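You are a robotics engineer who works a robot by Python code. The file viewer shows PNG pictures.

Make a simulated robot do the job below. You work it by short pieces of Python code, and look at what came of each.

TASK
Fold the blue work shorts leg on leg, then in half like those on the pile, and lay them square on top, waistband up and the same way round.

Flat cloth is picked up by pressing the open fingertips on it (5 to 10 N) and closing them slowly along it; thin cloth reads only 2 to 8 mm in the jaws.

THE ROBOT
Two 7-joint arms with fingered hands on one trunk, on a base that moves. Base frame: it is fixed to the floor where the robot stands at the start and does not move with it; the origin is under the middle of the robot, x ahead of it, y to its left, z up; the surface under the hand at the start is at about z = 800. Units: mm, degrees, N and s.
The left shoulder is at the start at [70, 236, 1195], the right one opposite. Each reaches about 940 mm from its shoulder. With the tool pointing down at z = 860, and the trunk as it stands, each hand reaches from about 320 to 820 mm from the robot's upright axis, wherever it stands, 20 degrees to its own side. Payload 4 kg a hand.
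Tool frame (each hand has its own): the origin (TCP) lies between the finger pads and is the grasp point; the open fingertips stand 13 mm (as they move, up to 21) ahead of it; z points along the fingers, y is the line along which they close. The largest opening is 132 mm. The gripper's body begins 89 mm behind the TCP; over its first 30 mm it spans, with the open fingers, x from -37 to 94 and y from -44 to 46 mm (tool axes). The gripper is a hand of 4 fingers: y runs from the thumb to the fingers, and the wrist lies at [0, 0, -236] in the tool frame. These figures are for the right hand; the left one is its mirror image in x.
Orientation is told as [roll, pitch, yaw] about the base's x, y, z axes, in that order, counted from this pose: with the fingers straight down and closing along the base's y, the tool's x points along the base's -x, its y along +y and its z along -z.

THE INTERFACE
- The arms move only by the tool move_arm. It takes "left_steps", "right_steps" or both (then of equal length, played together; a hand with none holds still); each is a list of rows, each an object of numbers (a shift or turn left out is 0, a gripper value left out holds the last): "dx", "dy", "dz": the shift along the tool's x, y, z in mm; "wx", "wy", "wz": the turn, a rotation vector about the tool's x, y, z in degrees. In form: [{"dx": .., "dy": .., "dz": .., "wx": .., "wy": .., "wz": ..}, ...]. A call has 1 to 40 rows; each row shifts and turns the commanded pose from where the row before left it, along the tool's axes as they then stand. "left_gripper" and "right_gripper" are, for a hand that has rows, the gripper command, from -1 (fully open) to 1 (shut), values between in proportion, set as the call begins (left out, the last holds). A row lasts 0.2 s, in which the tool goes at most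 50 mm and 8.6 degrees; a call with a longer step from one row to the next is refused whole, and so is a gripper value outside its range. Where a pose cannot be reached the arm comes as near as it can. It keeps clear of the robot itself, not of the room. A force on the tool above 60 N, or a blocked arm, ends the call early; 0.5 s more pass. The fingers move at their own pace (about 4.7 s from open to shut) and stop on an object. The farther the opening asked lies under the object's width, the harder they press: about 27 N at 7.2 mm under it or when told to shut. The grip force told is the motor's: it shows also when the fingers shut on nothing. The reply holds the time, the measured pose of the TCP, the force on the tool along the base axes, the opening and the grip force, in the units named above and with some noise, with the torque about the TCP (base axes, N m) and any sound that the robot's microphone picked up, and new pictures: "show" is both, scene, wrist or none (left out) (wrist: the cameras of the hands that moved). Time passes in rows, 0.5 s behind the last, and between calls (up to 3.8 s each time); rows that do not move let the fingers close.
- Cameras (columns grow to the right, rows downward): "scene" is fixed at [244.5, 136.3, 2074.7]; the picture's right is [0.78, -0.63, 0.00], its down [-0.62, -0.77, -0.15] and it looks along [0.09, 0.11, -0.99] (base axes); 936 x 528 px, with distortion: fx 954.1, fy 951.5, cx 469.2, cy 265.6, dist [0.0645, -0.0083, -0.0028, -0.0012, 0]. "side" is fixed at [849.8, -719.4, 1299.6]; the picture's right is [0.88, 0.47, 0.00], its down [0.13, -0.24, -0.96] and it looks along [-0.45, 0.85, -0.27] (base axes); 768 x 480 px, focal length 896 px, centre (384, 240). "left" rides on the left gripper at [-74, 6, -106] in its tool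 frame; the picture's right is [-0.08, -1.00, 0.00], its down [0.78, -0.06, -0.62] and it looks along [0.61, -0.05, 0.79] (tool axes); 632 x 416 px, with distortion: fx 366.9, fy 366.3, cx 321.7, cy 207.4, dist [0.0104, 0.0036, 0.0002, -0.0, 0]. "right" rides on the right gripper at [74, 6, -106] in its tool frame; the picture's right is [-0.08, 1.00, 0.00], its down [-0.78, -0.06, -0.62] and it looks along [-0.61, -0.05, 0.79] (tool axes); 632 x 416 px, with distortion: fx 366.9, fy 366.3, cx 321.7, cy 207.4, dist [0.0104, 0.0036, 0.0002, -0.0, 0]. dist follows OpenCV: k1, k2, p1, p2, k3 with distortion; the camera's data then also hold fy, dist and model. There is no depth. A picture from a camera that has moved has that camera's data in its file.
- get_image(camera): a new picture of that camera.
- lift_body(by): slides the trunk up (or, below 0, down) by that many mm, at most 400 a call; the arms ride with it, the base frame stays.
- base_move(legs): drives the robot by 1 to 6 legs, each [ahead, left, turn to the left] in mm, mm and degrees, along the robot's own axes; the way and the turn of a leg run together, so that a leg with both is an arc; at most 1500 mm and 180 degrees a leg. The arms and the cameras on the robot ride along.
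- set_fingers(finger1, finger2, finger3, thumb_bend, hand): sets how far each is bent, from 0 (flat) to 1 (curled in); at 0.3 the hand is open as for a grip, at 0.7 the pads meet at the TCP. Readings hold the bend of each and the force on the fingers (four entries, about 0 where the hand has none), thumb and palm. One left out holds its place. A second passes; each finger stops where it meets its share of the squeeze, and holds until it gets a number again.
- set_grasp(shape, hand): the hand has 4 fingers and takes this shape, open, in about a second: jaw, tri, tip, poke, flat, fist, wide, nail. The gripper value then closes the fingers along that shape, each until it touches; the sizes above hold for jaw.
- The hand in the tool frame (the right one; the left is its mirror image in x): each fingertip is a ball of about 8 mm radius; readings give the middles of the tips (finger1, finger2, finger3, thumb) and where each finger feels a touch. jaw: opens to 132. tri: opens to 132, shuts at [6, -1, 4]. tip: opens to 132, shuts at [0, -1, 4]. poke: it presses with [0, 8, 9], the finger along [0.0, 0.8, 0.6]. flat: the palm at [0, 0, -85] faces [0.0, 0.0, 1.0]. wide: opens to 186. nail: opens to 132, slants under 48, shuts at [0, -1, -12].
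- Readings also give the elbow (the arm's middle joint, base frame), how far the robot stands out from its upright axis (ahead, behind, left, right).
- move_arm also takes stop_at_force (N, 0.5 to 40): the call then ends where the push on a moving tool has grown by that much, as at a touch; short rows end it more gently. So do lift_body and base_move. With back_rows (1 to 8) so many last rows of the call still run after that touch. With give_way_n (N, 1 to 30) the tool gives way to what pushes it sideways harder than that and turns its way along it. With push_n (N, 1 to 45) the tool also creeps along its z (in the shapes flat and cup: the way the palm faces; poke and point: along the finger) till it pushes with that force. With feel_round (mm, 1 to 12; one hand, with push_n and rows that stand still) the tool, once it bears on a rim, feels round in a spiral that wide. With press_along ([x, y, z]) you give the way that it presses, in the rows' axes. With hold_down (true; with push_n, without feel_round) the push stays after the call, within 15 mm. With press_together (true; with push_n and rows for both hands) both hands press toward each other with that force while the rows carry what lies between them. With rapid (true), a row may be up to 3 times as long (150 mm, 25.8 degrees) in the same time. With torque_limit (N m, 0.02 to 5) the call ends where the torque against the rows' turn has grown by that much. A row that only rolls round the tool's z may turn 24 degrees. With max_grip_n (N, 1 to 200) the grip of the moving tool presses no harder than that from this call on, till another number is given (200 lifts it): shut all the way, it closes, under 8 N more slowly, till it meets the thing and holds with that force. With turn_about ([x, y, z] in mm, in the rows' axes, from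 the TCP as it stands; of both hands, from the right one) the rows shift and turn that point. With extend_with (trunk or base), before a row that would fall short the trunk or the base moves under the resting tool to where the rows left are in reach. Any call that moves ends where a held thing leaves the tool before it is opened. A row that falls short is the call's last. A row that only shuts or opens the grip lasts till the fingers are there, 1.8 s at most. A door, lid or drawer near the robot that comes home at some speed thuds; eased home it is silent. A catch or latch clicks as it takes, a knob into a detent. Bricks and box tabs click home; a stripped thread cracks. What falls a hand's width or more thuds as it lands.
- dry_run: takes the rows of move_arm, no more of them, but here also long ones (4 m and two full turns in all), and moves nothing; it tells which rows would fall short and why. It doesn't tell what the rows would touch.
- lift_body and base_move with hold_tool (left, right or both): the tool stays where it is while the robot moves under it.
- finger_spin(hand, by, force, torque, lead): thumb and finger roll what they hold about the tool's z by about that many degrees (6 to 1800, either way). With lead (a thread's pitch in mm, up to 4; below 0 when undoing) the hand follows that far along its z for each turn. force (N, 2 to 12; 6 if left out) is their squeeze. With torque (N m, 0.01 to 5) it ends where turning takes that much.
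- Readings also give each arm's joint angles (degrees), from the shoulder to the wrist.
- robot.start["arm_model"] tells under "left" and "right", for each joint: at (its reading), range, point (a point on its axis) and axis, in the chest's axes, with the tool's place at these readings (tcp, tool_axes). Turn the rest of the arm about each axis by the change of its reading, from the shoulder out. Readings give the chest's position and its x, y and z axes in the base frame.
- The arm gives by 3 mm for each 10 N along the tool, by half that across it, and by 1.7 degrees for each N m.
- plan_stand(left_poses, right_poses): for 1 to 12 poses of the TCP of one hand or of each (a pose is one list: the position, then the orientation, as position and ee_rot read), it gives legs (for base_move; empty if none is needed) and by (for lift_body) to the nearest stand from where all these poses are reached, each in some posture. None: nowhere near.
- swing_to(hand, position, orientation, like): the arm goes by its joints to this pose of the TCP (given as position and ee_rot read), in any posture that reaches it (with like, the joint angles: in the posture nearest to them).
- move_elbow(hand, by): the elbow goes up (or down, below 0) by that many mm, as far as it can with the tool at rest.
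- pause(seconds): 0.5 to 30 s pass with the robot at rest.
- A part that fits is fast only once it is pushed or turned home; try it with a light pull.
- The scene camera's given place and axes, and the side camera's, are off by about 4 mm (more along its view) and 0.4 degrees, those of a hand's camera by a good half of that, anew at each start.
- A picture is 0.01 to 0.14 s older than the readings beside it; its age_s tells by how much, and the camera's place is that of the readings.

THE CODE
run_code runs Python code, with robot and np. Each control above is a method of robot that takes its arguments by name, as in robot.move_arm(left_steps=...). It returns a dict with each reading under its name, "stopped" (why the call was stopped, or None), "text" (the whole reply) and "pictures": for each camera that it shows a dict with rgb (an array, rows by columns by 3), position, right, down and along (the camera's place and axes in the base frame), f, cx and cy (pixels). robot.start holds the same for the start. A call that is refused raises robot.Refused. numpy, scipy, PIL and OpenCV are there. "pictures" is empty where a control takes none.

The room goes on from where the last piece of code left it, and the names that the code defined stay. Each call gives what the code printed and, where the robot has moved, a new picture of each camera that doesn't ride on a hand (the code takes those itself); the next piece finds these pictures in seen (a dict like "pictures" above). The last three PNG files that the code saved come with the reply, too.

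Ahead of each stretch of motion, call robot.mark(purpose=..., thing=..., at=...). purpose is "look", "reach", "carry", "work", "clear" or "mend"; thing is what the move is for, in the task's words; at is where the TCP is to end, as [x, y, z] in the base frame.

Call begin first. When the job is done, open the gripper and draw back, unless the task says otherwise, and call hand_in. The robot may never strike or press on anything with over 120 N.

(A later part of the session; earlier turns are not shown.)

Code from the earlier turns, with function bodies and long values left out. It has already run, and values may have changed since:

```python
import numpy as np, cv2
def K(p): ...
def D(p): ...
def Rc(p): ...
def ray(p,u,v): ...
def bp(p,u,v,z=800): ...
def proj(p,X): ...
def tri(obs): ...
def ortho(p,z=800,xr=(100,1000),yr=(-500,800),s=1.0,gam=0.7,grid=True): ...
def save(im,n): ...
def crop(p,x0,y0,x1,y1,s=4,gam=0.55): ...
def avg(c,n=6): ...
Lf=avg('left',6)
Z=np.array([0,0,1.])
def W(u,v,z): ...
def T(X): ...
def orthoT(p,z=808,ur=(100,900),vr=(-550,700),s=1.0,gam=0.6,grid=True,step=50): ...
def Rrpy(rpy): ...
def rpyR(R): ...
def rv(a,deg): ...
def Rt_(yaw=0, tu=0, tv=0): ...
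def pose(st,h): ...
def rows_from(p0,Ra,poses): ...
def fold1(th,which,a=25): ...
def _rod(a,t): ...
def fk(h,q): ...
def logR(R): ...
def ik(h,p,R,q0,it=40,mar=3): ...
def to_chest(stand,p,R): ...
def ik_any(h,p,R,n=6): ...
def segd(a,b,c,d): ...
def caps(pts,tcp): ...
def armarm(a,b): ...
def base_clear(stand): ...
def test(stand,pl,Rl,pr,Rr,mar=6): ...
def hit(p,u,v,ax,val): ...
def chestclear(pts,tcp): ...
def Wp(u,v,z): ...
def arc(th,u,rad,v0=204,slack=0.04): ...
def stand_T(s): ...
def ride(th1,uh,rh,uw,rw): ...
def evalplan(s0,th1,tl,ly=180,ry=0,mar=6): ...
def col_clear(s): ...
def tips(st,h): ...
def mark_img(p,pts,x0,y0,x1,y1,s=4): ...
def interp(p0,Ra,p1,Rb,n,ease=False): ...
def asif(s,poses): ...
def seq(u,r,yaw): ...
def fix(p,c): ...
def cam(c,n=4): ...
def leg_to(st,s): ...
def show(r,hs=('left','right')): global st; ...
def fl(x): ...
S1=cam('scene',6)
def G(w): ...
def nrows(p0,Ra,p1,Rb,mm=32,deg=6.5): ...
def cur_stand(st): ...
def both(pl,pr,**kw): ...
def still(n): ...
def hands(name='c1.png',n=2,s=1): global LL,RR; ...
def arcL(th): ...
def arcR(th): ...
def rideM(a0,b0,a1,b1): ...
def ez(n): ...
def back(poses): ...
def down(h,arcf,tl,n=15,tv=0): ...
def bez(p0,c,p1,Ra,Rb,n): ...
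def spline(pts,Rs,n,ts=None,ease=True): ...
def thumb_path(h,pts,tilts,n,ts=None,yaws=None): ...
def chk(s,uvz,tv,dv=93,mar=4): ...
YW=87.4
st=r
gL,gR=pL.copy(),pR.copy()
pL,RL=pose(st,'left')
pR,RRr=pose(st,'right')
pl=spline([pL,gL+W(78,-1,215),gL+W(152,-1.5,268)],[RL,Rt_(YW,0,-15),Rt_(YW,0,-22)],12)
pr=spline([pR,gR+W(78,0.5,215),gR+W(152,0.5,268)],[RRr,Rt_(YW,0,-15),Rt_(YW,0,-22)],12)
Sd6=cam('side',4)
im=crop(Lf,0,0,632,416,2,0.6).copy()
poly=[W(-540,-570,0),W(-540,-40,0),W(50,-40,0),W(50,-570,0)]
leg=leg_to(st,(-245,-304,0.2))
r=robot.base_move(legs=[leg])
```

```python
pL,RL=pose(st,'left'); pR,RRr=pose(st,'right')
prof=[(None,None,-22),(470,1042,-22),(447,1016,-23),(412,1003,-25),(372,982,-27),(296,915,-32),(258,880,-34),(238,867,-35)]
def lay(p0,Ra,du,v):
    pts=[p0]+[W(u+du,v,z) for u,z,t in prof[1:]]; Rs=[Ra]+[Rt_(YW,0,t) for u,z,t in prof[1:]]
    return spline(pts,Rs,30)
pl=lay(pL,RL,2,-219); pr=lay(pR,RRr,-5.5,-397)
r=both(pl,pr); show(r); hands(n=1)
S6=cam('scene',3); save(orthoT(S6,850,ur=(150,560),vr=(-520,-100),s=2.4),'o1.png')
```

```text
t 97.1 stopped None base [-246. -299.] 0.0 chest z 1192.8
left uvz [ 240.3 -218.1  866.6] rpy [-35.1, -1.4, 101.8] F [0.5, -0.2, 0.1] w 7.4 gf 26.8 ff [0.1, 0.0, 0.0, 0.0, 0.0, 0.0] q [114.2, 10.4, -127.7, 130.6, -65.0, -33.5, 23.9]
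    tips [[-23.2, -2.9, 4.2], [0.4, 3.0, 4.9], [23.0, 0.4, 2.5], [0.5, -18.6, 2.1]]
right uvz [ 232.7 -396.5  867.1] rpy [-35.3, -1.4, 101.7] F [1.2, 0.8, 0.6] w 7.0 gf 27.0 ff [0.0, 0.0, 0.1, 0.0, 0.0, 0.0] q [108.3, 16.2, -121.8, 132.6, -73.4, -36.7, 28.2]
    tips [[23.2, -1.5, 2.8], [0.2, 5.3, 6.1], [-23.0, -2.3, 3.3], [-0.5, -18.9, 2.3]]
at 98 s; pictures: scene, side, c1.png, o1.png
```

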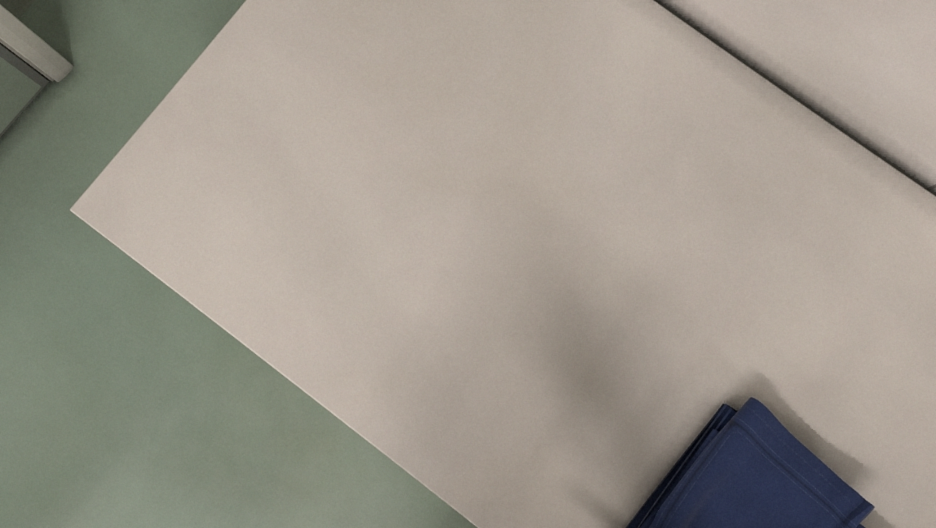

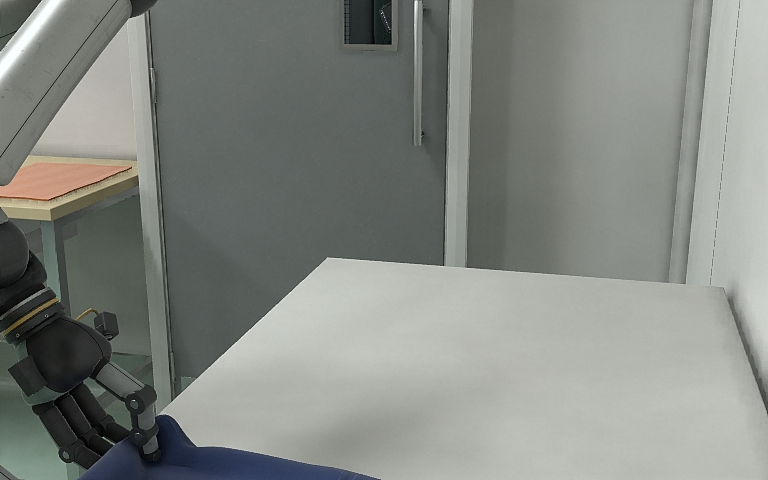

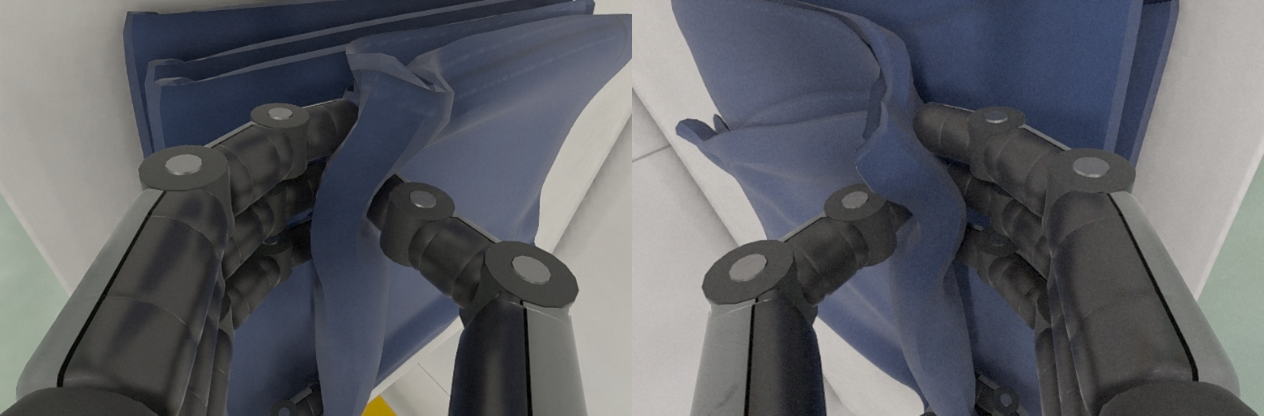

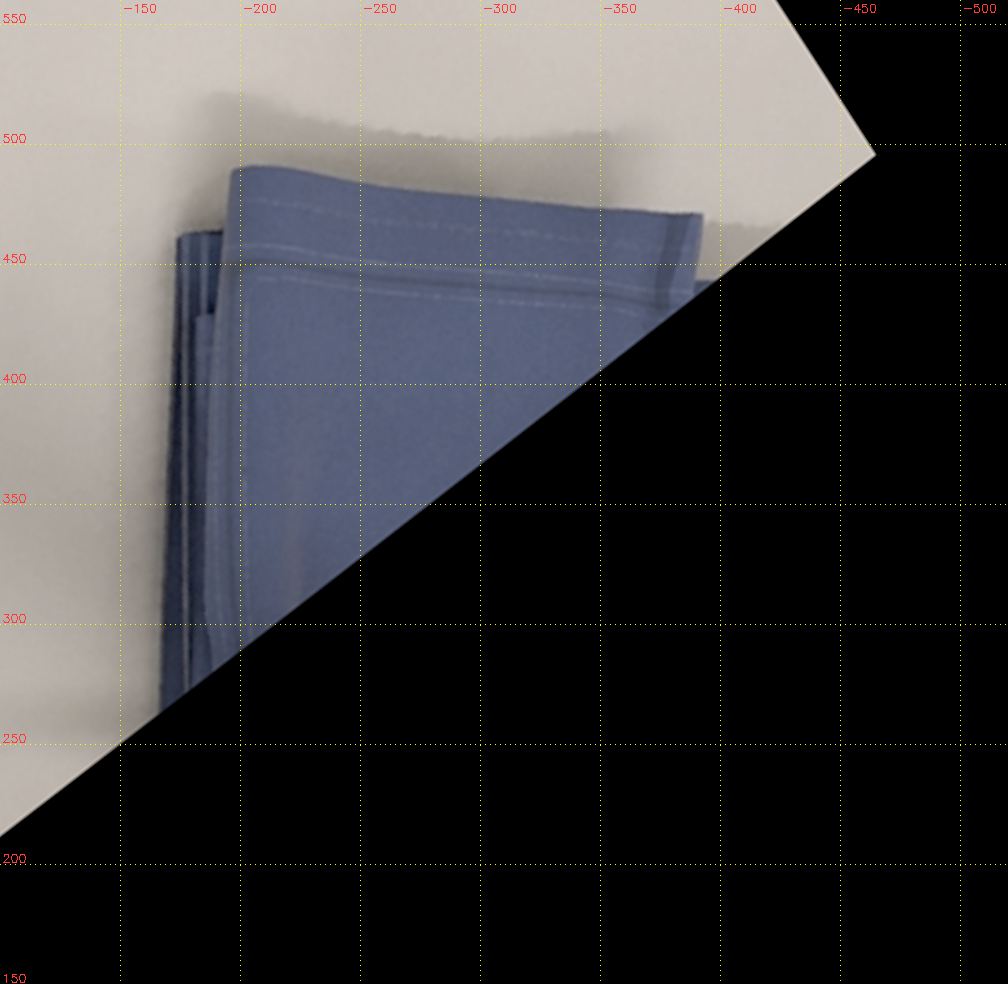

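```python
LL=cam('left',3); RR=cam('right',3)
save(np.hstack([orthoT(LL,841,ur=(150,400),vr=(-300,-140),s=3.5,step=20),orthoT(RR,841,ur=(150,400),vr=(-500,-320),s=3.5,step=20)]),'o1.png')
save(np.hstack([crop(S1,690,385,890,528,3,0.5),crop(S6,690,385,890,528,3,0.5)]),'c2.png')
```

```text
at 98 s; pictures: o1.png, c2.png
```

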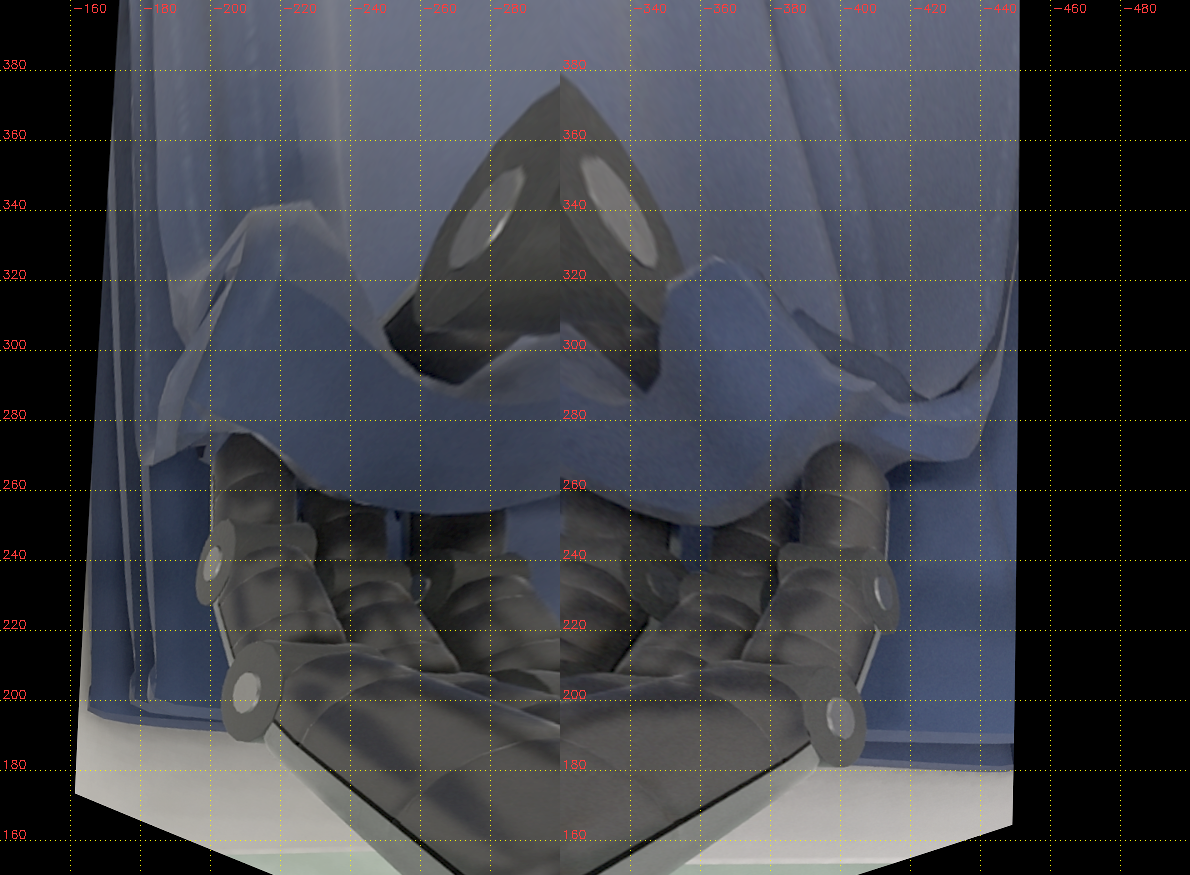

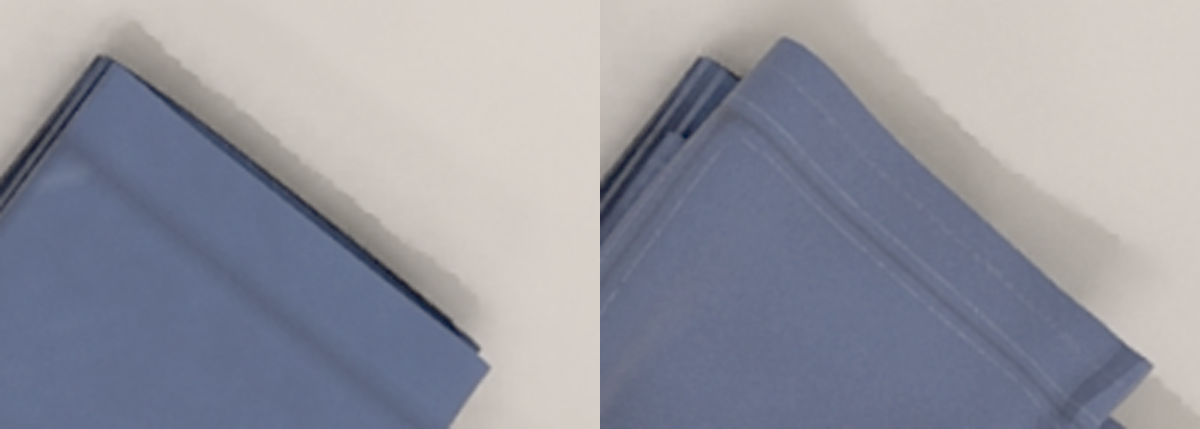

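```python
pl=interp(*pose(st,'left'),W(218.5,-212,866),Rt_(YW+1,0,-34),6,True); pr=interp(*pose(st,'right'),W(215.5,-390.5,866),Rt_(YW+1,0,-34),6,True)
r=both(pl,pr); show(r); hands(n=1)
S6=cam('scene',3); save(orthoT(S6,852,ur=(220,520),vr=(-450,-130),s=3,step=20),'o1.png')
```

```text
t 99.2 stopped None base [-246. -299.] 0.0 chest z 1193.9
left uvz [ 218.4 -212.1  865.7] rpy [-34.2, -1.0, 101.8] F [0.5, 0.0, 0.2] w 7.4 gf 26.9 ff [0.1, 0.1, 0.0, 0.0, 0.0, 0.0] q [114.2, 10.3, -127.7, 134.2, -66.4, -34.3, 27.9]
    tips [[-23.2, -2.9, 4.2], [0.4, 3.0, 4.9], [23.0, 0.4, 2.5], [0.5, -18.6, 2.1]]
right uvz [ 215.6 -390.5  866.2] rpy [-33.7, -0.8, 102.1] F [0.8, -0.3, 1.0] w 7.0 gf 26.7 ff [0.0, 0.0, 0.0, 0.1, 0.0, 0.0] q [111.5, 11.8, -124.3, 134.2, -70.9, -33.9, 32.2]
    tips [[23.2, -1.5, 2.8], [0.2, 5.3, 6.1], [-23.0, -2.3, 3.3], [-0.5, -18.9, 2.3]]
at 99 s; pictures: scene, side, c1.png, o1.png
```

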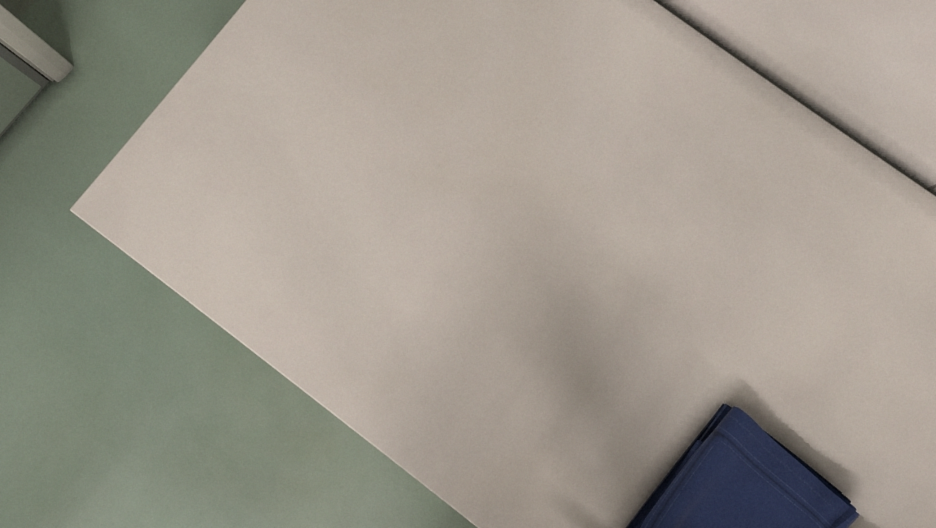

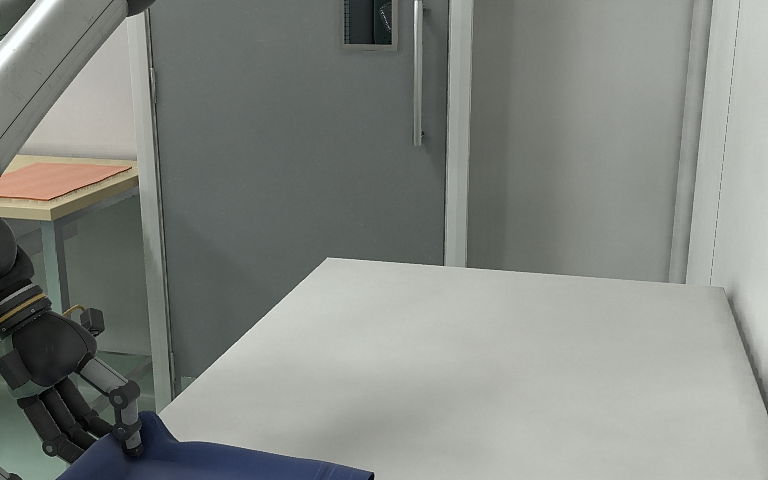

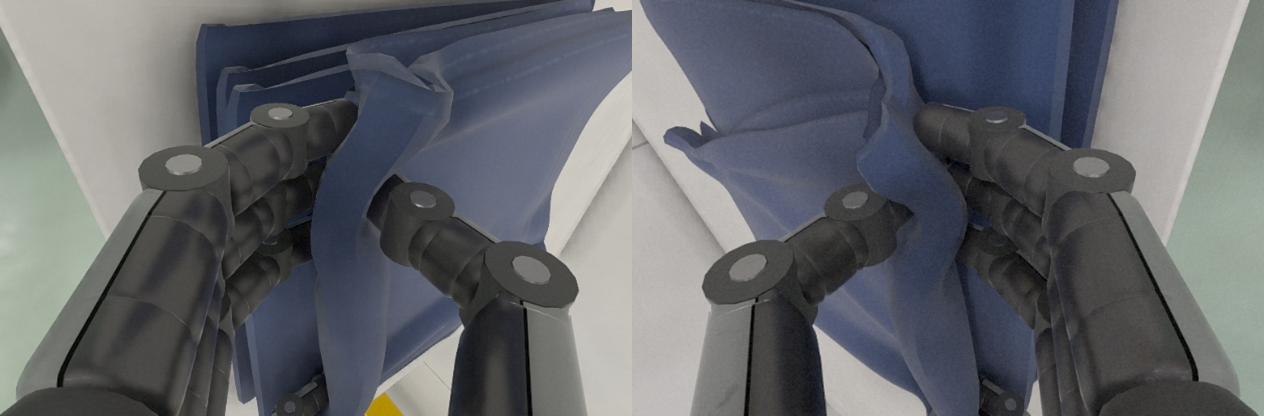

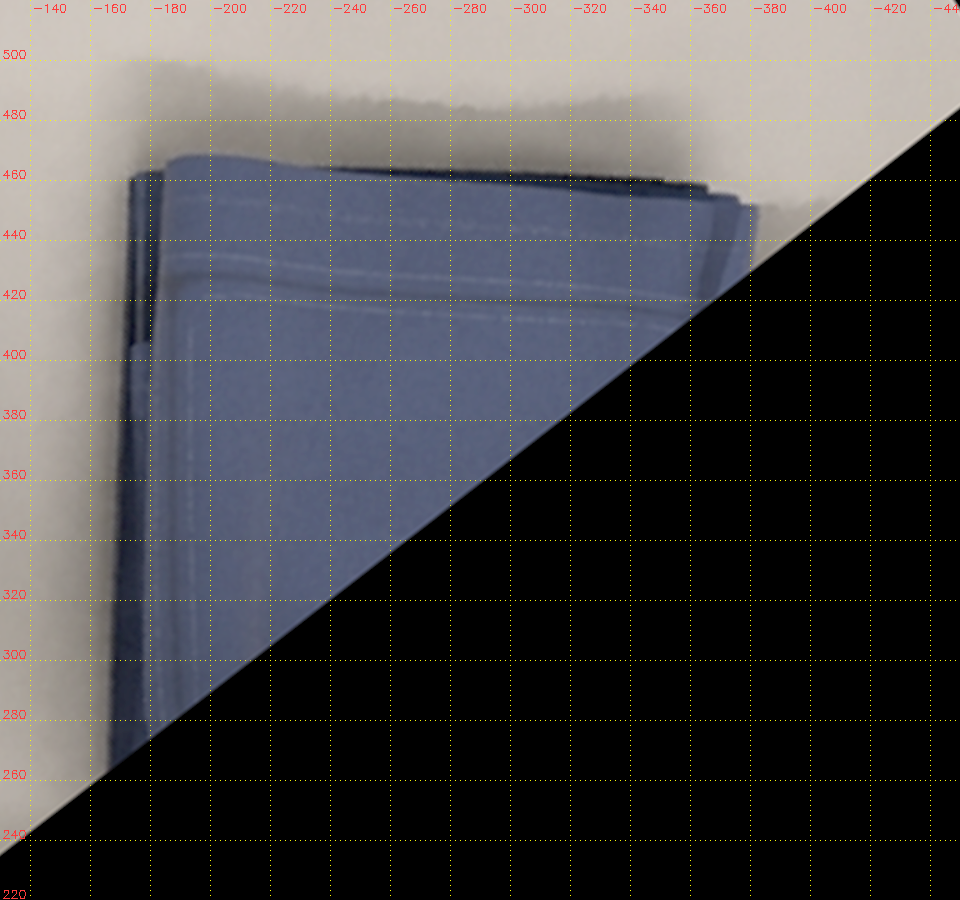

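```python
pL,RL=pose(st,'left'); pR,RRr=pose(st,'right')
ts=[0,5,10,13]
pl=spline([pL,pL+W(-4,0,12),pL+W(-11,0,21),pL+W(-18,0,23)],[RL,Rt_(YW+1,0,-32),Rt_(YW+1,0,-29),Rt_(YW+1,0,-27)],13,ts,False)
pr=spline([pR,pR+W(-4,0,12),pR+W(-11,0,21),pR+W(-18,0,23)],[RRr,Rt_(YW+1,0,-32),Rt_(YW+1,0,-29),Rt_(YW+1,0,-27)],13,ts,False)
robot.mark(purpose='clear',thing='blue work shorts on the pile',at=fl(pr[-1][0]))
r=both(pl,pr,left_gripper=G(66),right_gripper=G(66)); show(r); hands(n=1)
S6=cam('scene',3); save(orthoT(S6,852,ur=(220,520),vr=(-450,-130),s=3,step=20),'o1.png')
```

```text
t 102.3 stopped None base [-246. -299.] 0.0 chest z 1193.9
left uvz [ 200.2 -212.3  889. ] rpy [-26.7, -0.8, 102.3] F [-0.4, 0.5, 0.5] w 66.7 gf 0.1 ff [0.0, 0.1, 0.0, 0.0, 0.0, 0.1] q [118.1, 15.1, -122.7, 135.5, -65.3, -21.5, 23.6]
    tips [[-23.2, 41.1, 4.9], [-0.1, 40.8, 4.8], [22.6, 40.7, 5.2], [0.1, -42.7, 3.4]]
right uvz [ 197.1 -390.3  888.5] rpy [-26.8, -0.9, 102.0] F [0.1, -0.4, -0.1] w 65.9 gf 0.0 ff [0.1, 0.1, 0.0, 0.0, 0.0, 0.1] q [114.9, 16.7, -119.3, 135.9, -69.6, -22.5, 27.6]
    tips [[22.9, 40.2, 5.4], [-0.4, 40.6, 5.1], [-22.6, 40.4, 4.6], [0.3, -42.7, 3.7]]
at 102 s; pictures: scene, side, c1.png, o1.png
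```

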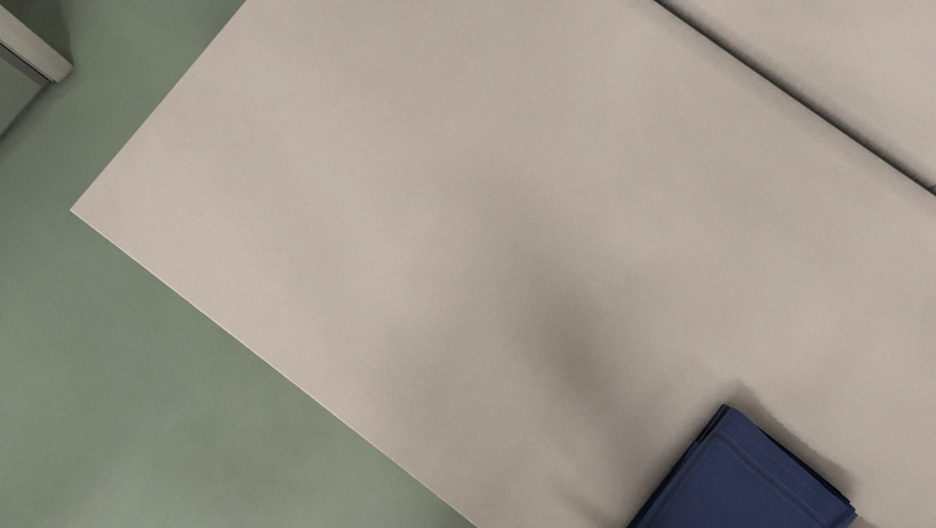

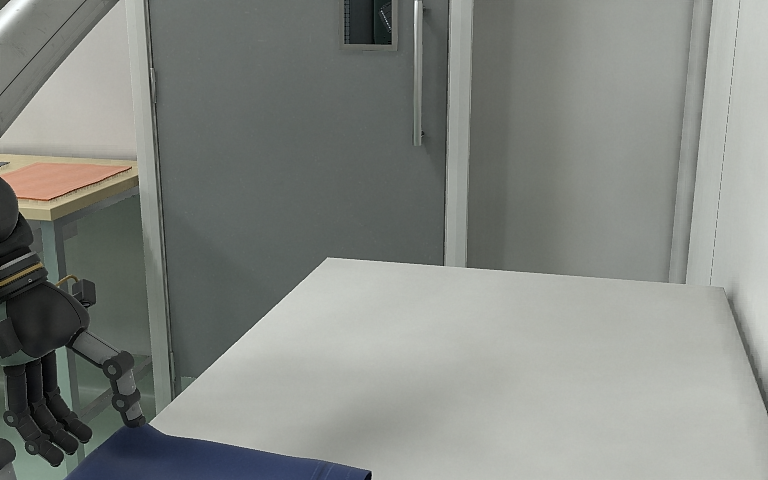

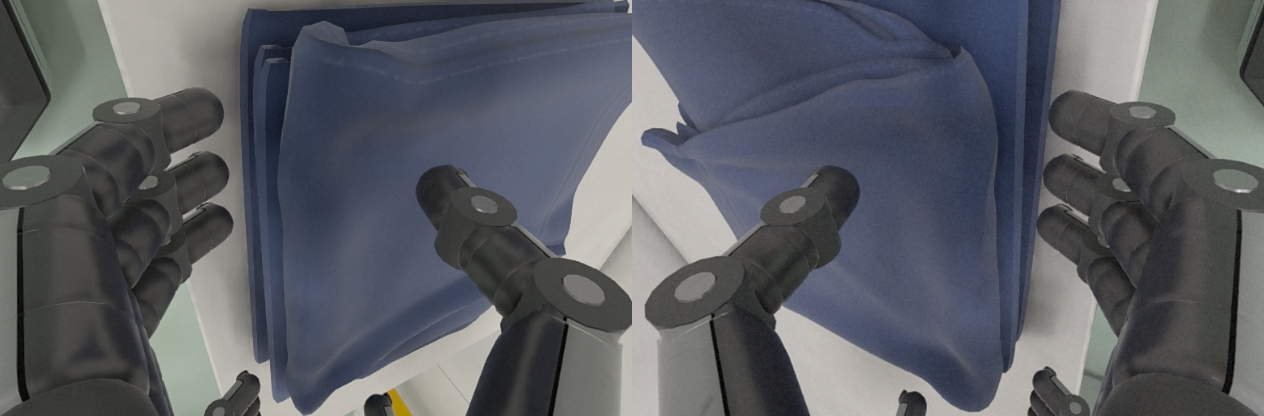

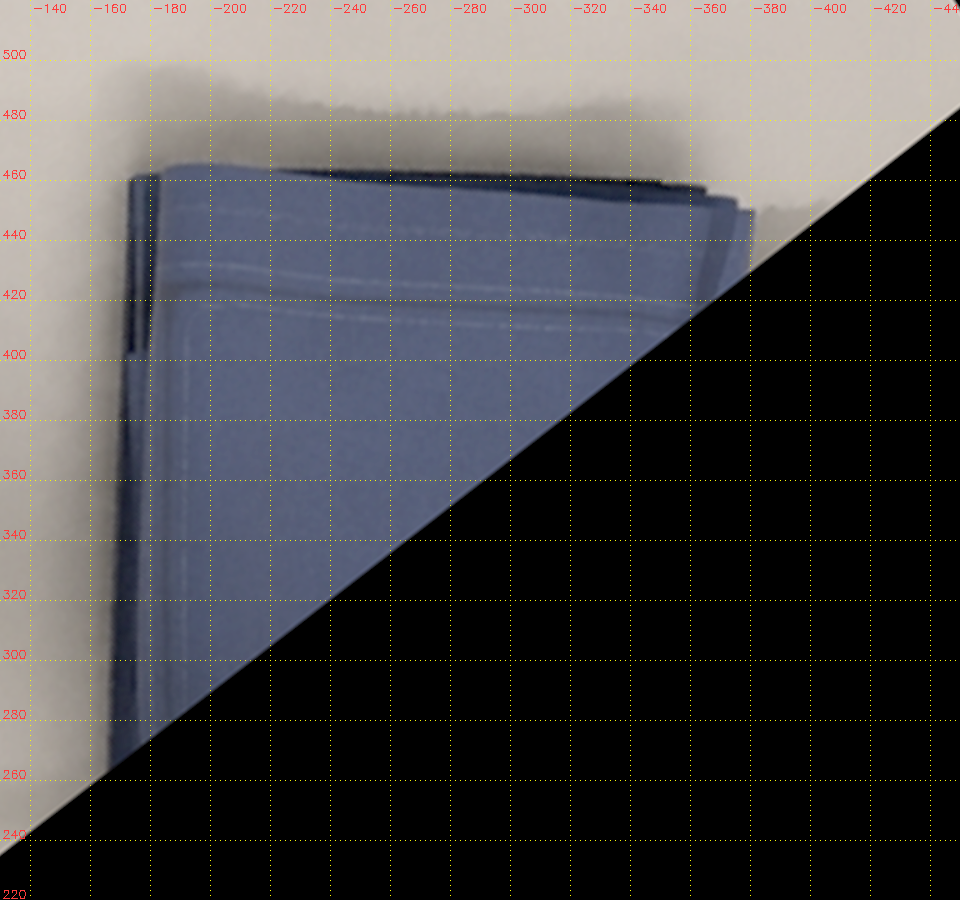

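```python
pL,RL=pose(st,'left'); pR,RRr=pose(st,'right')
ts=[0,1,3.2]
pl=spline([pL,pL+W(4,3,62),W(280,-80,1050)],[RL,Rt_(YW+1,0,-21),Rt_(90,0,-5)],14,ts)
pr=spline([pR,pR+W(4,-3,62),W(280,-545,1050)],[RRr,Rt_(YW+1,0,-21),Rt_(90,0,-5)],14,ts)
robot.mark(purpose='clear',thing='blue work shorts on the pile',at=fl(pr[-1][0]))
r=both(pl,pr,left_gripper=-1,right_gripper=-1); show(r); hands(n=3)
save(np.hstack([orthoT(LL,852,ur=(140,520),vr=(-530,-130),s=1.8),orthoT(RR,852,ur=(140,520),vr=(-530,-130),s=1.8)]),'o1.png')
save(crop(RR,100,30,520,330,3,0.5),'c2.png')
```

```text
t 106.1 stopped None base [-246. -299.] 0.0 chest z 1193.8
left uvz [ 280.1  -79.6 1049.8] rpy [-4.9, 0.2, 103.5] F [-0.3, 0.1, 0.5] w 131.8 gf 0.0 ff [0.1, 0.0, 0.0, 0.1, 0.0, 0.0] q [135.8, 37.2, -123.5, 107.6, -73.7, 28.0, -25.1]
    tips [[-23.0, 73.3, 4.5], [-0.1, 74.6, 5.0], [22.7, 73.9, 4.1], [0.6, -76.1, 3.8]]
right uvz [ 280.6 -544.  1051.2] rpy [-5.2, -0.2, 103.6] F [-0.1, 0.1, -0.2] w 131.8 gf 0.0 ff [0.0, 0.0, 0.0, 0.1, 0.1, 0.1] q [135.8, 40.1, -123.3, 107.7, -75.8, 26.9, -27.8]
    tips [[23.0, 74.0, 5.4], [0.0, 73.5, 4.6], [-23.2, 74.1, 4.1], [0.6, -75.7, 4.3]]
at 106 s; pictures: scene, side, c1.png, o1.png, c2.png
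```

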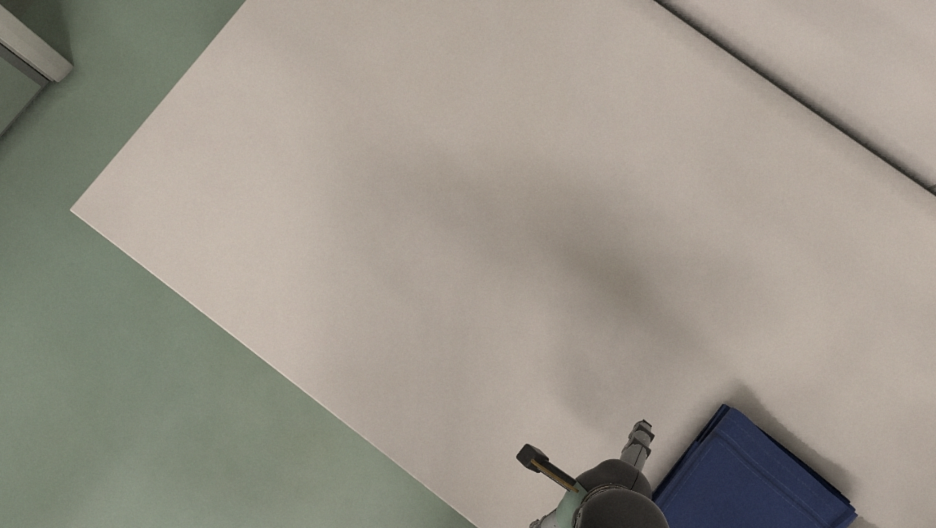

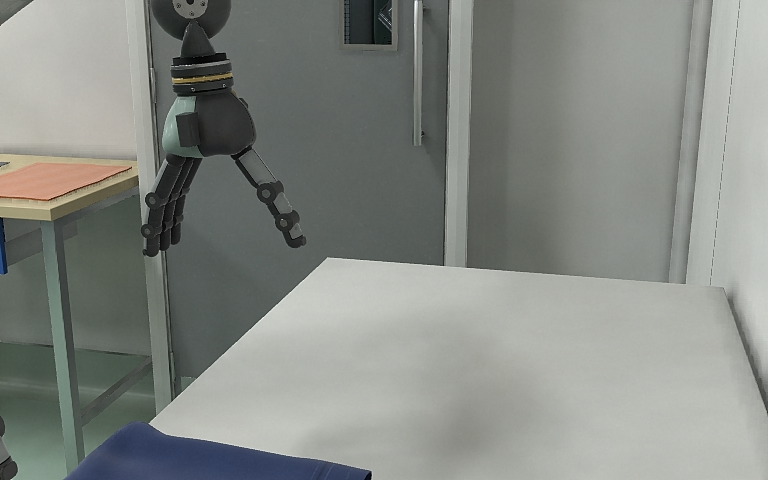

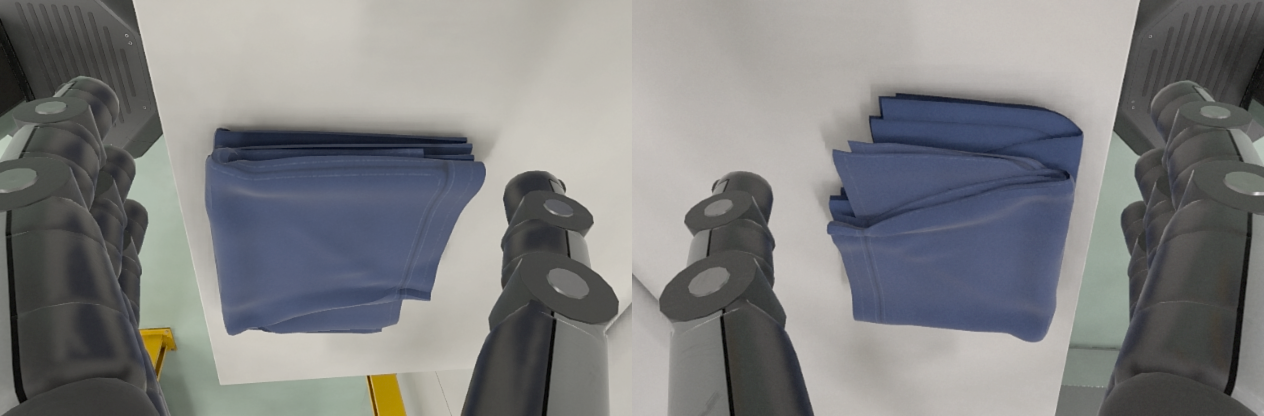

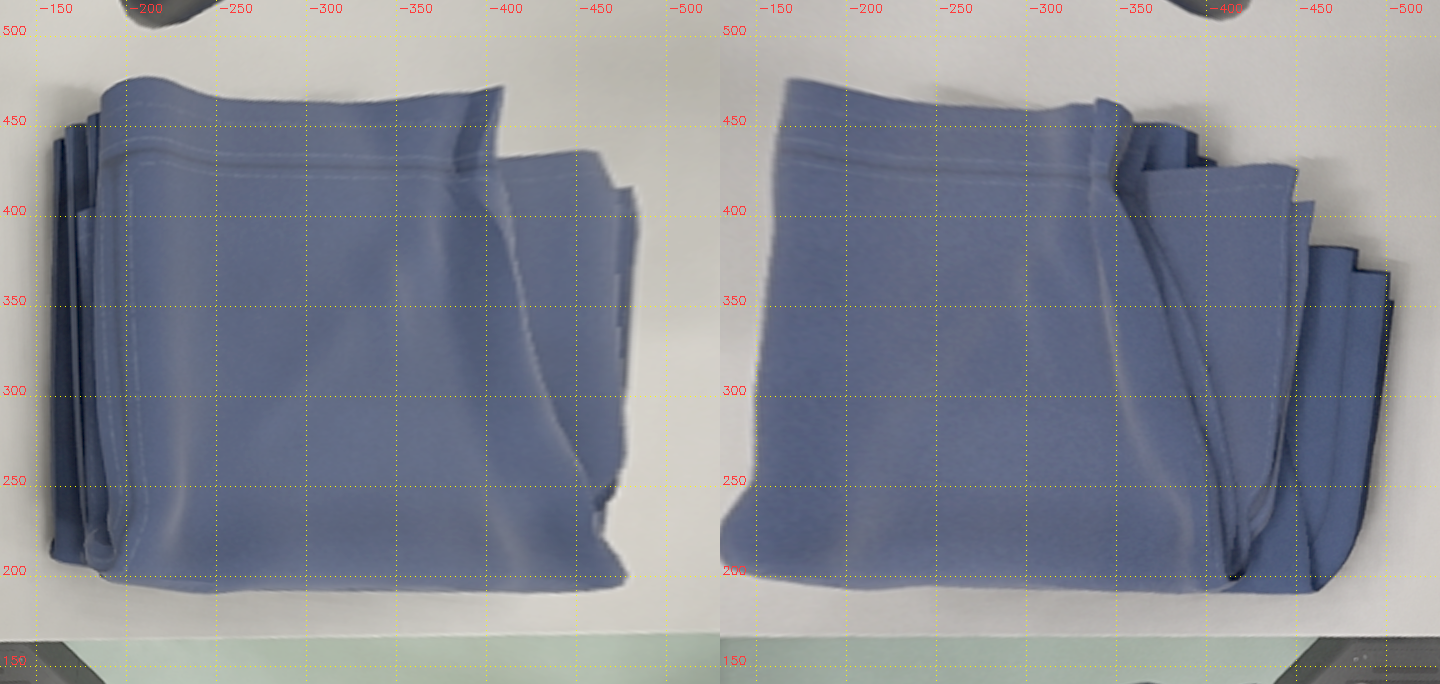

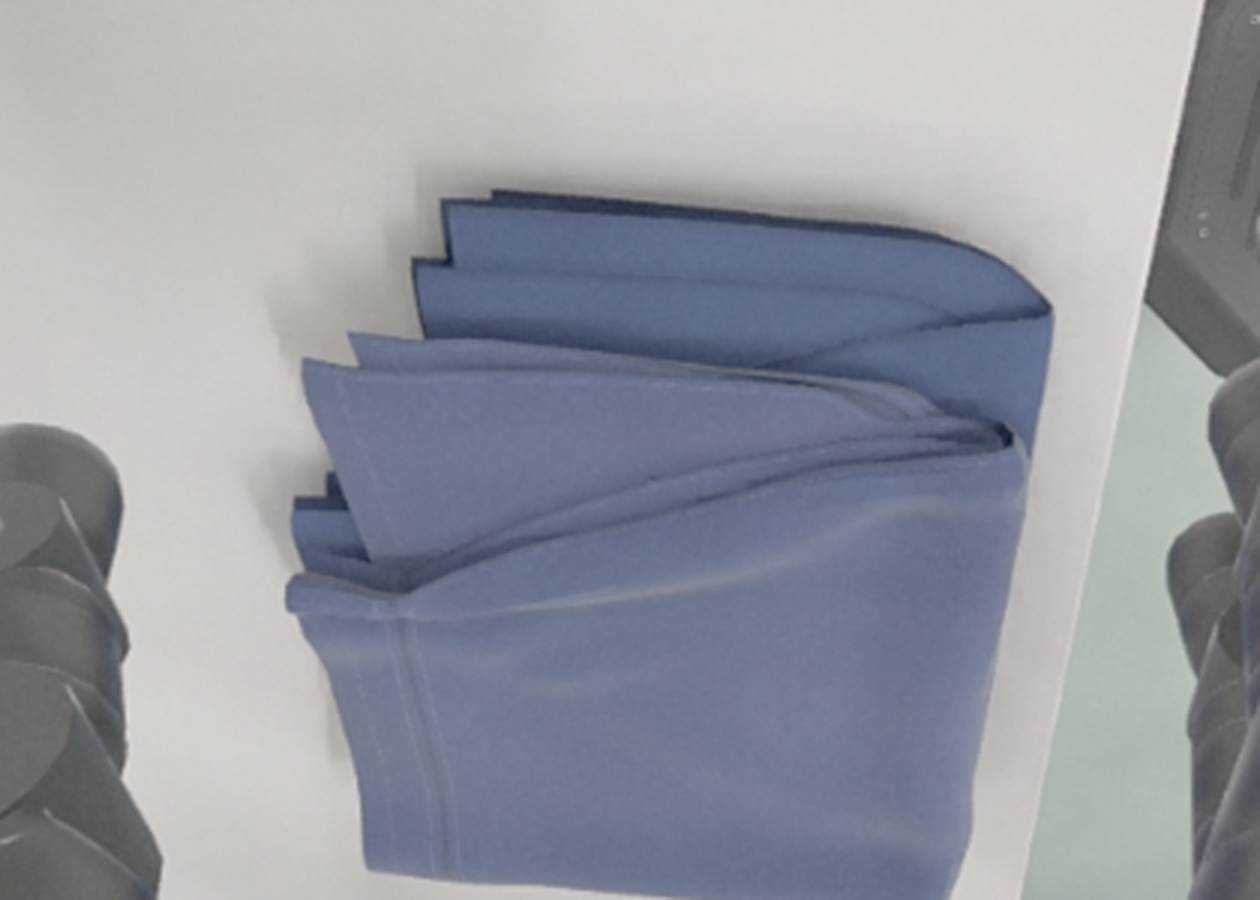

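```python
LL=cam('left',5); RR=cam('right',5); Sd7=cam('side',5)
save(crop(LL,190,110,500,350,4,0.45),'c1.png')
save(crop(RR,180,80,470,355,4,0.45),'c2.png')
save(crop(Sd7,50,400,400,480,4,0.45),'c3.png')
```

```text
at 106 s; pictures: c1.png, c2.png, c3.png
```

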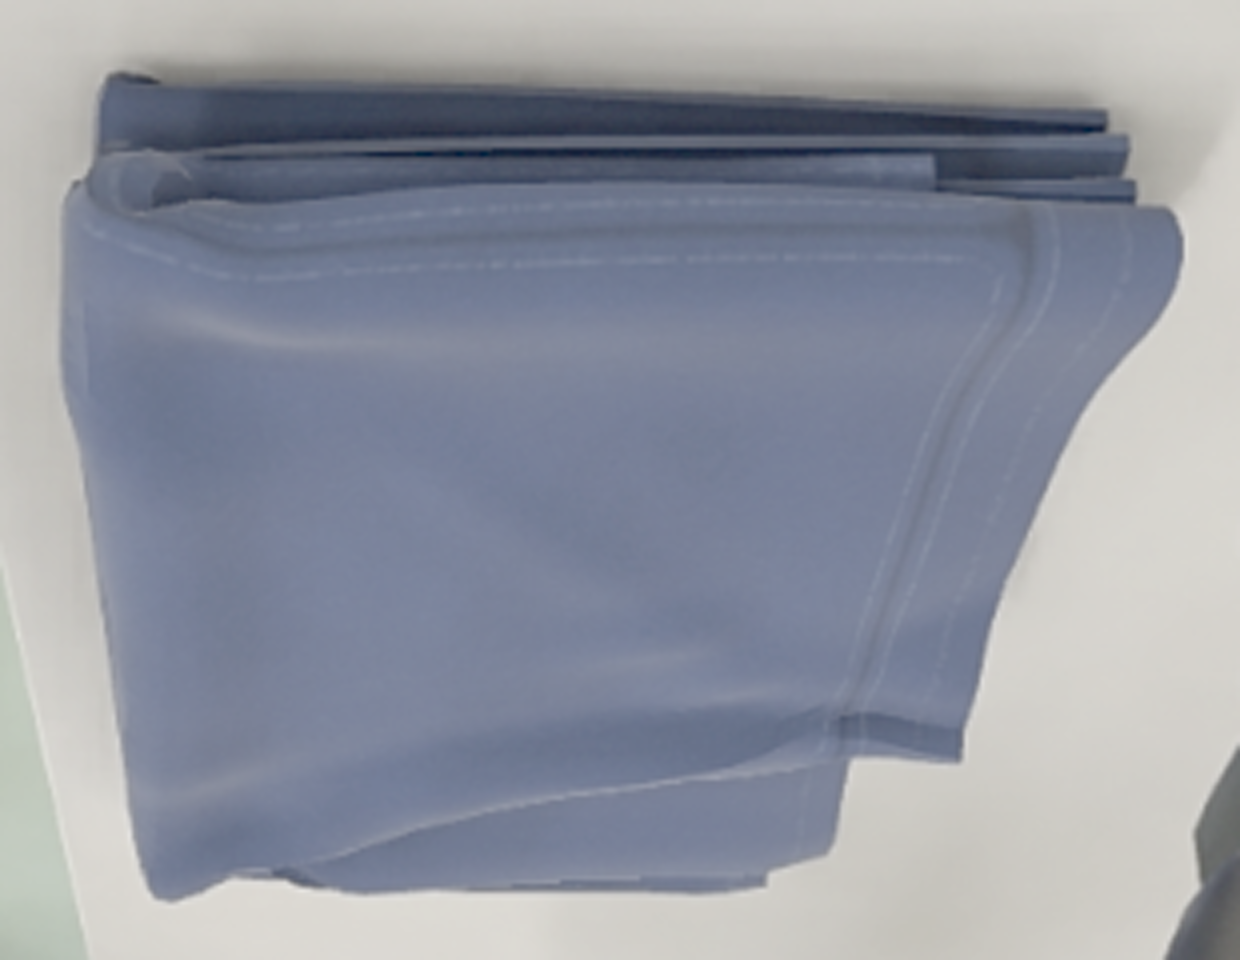

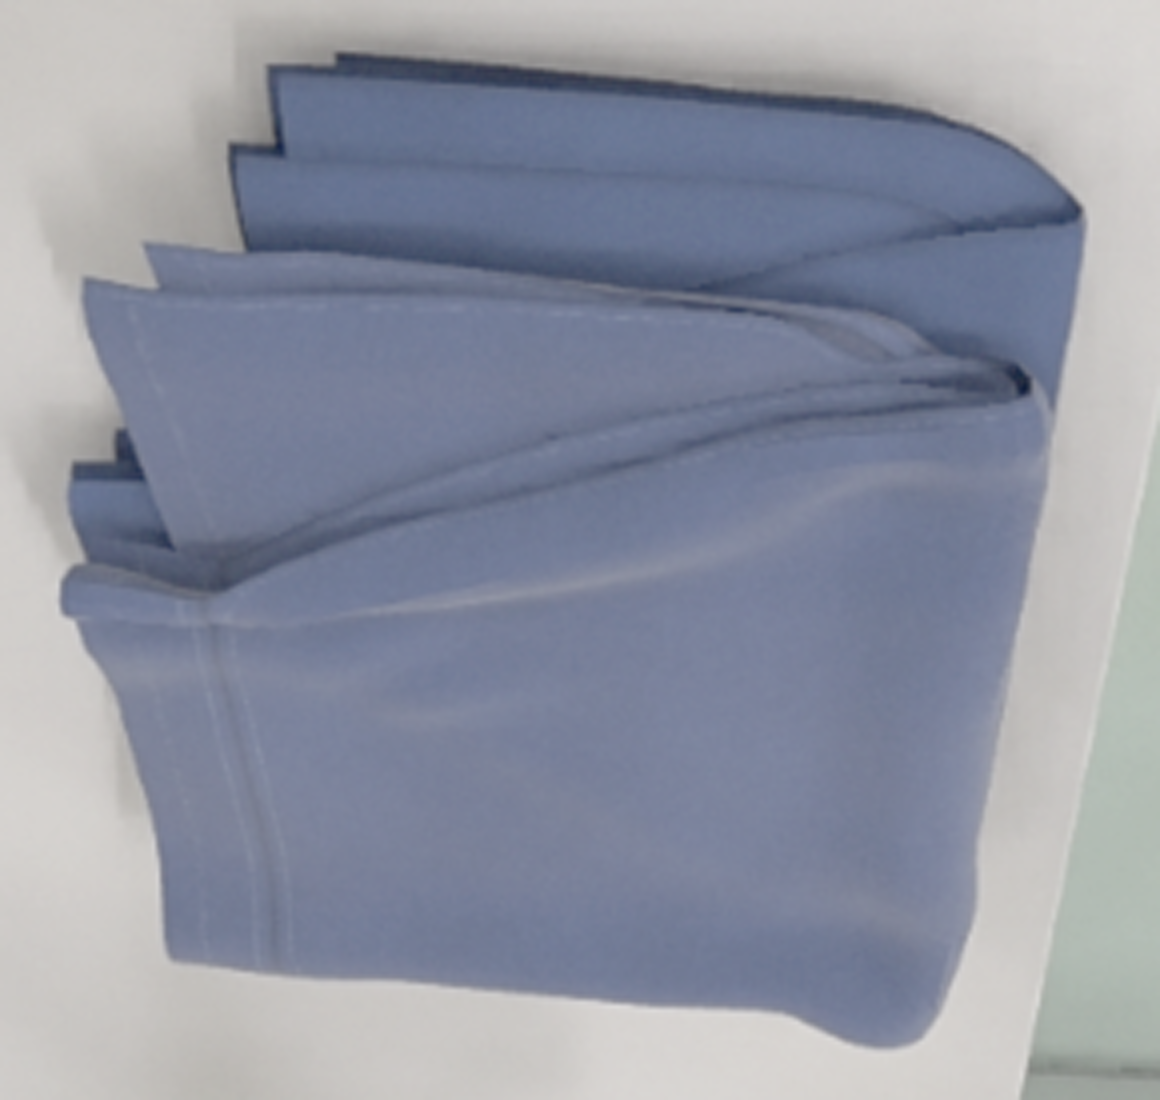

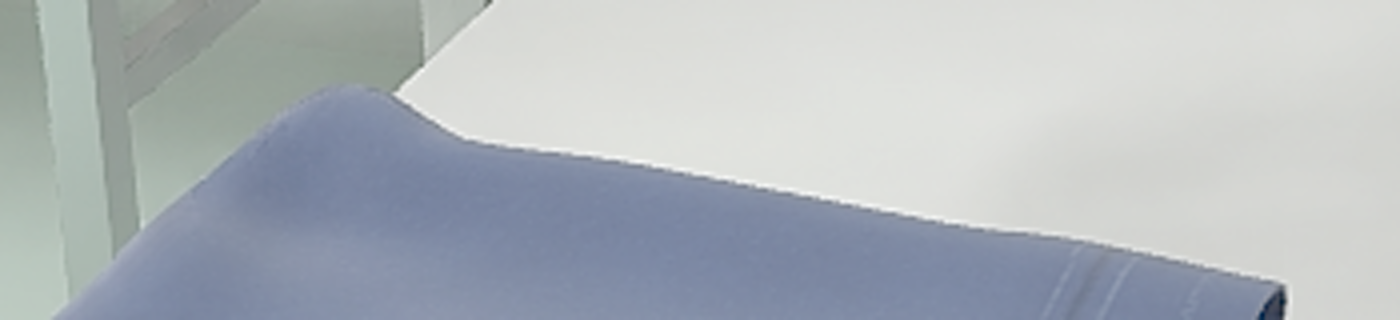

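```python
def l(x,y): return (LL,190+x/4-.375,110+y/4-.375)
def r_(x,y): return (RR,180+x/4-.375,80+y/4-.375)
def s_(x,y): return (Sd7,50+x/4-.375,400+y/4-.375)
for n,obs in [('waist right',[l(962,760),r_(62,605)]),('waist left top',[l(1183,250),r_(168,958),s_(1282,287)]),('hem inner leg',[l(828,858),r_(85,280)]),('hem outer leg',[l(765,886),r_(144,243)]),('near right',[l(165,898),r_(1030,400)]),('near left top',[r_(885,1048),s_(350,85)])]:
    X,e=tri(obs); print(n,T(X).round(),np.round(e,1))
print('pile top piece right corners',[T(bp(*r_(x,y),z=838)).round() for x,y in [(1085,212),(268,66),(72,464)]])
```

```text
waist right [ 449. -368.  881.] [3. 3.]
waist left top [ 466. -190.  867.] [0.8 1.6 1.4]
hem inner leg [ 428. -452.  858.] [4.7 4.7]
hem outer leg [ 408. -464.  861.] [3.4 3.4]
near right [ 204. -431.  881.] [0.7 0.7]
near left top [ 222. -178.  882.] [0.4 0.4]
pile top piece right corners [array([ 188., -454.,  838.]), array([ 373., -497.,  838.]), array([ 454., -384.,  838.])]
at 106 s; pictures: none, as the robot has not moved
```

Request:
hand_in()

```text
Handed in.
```

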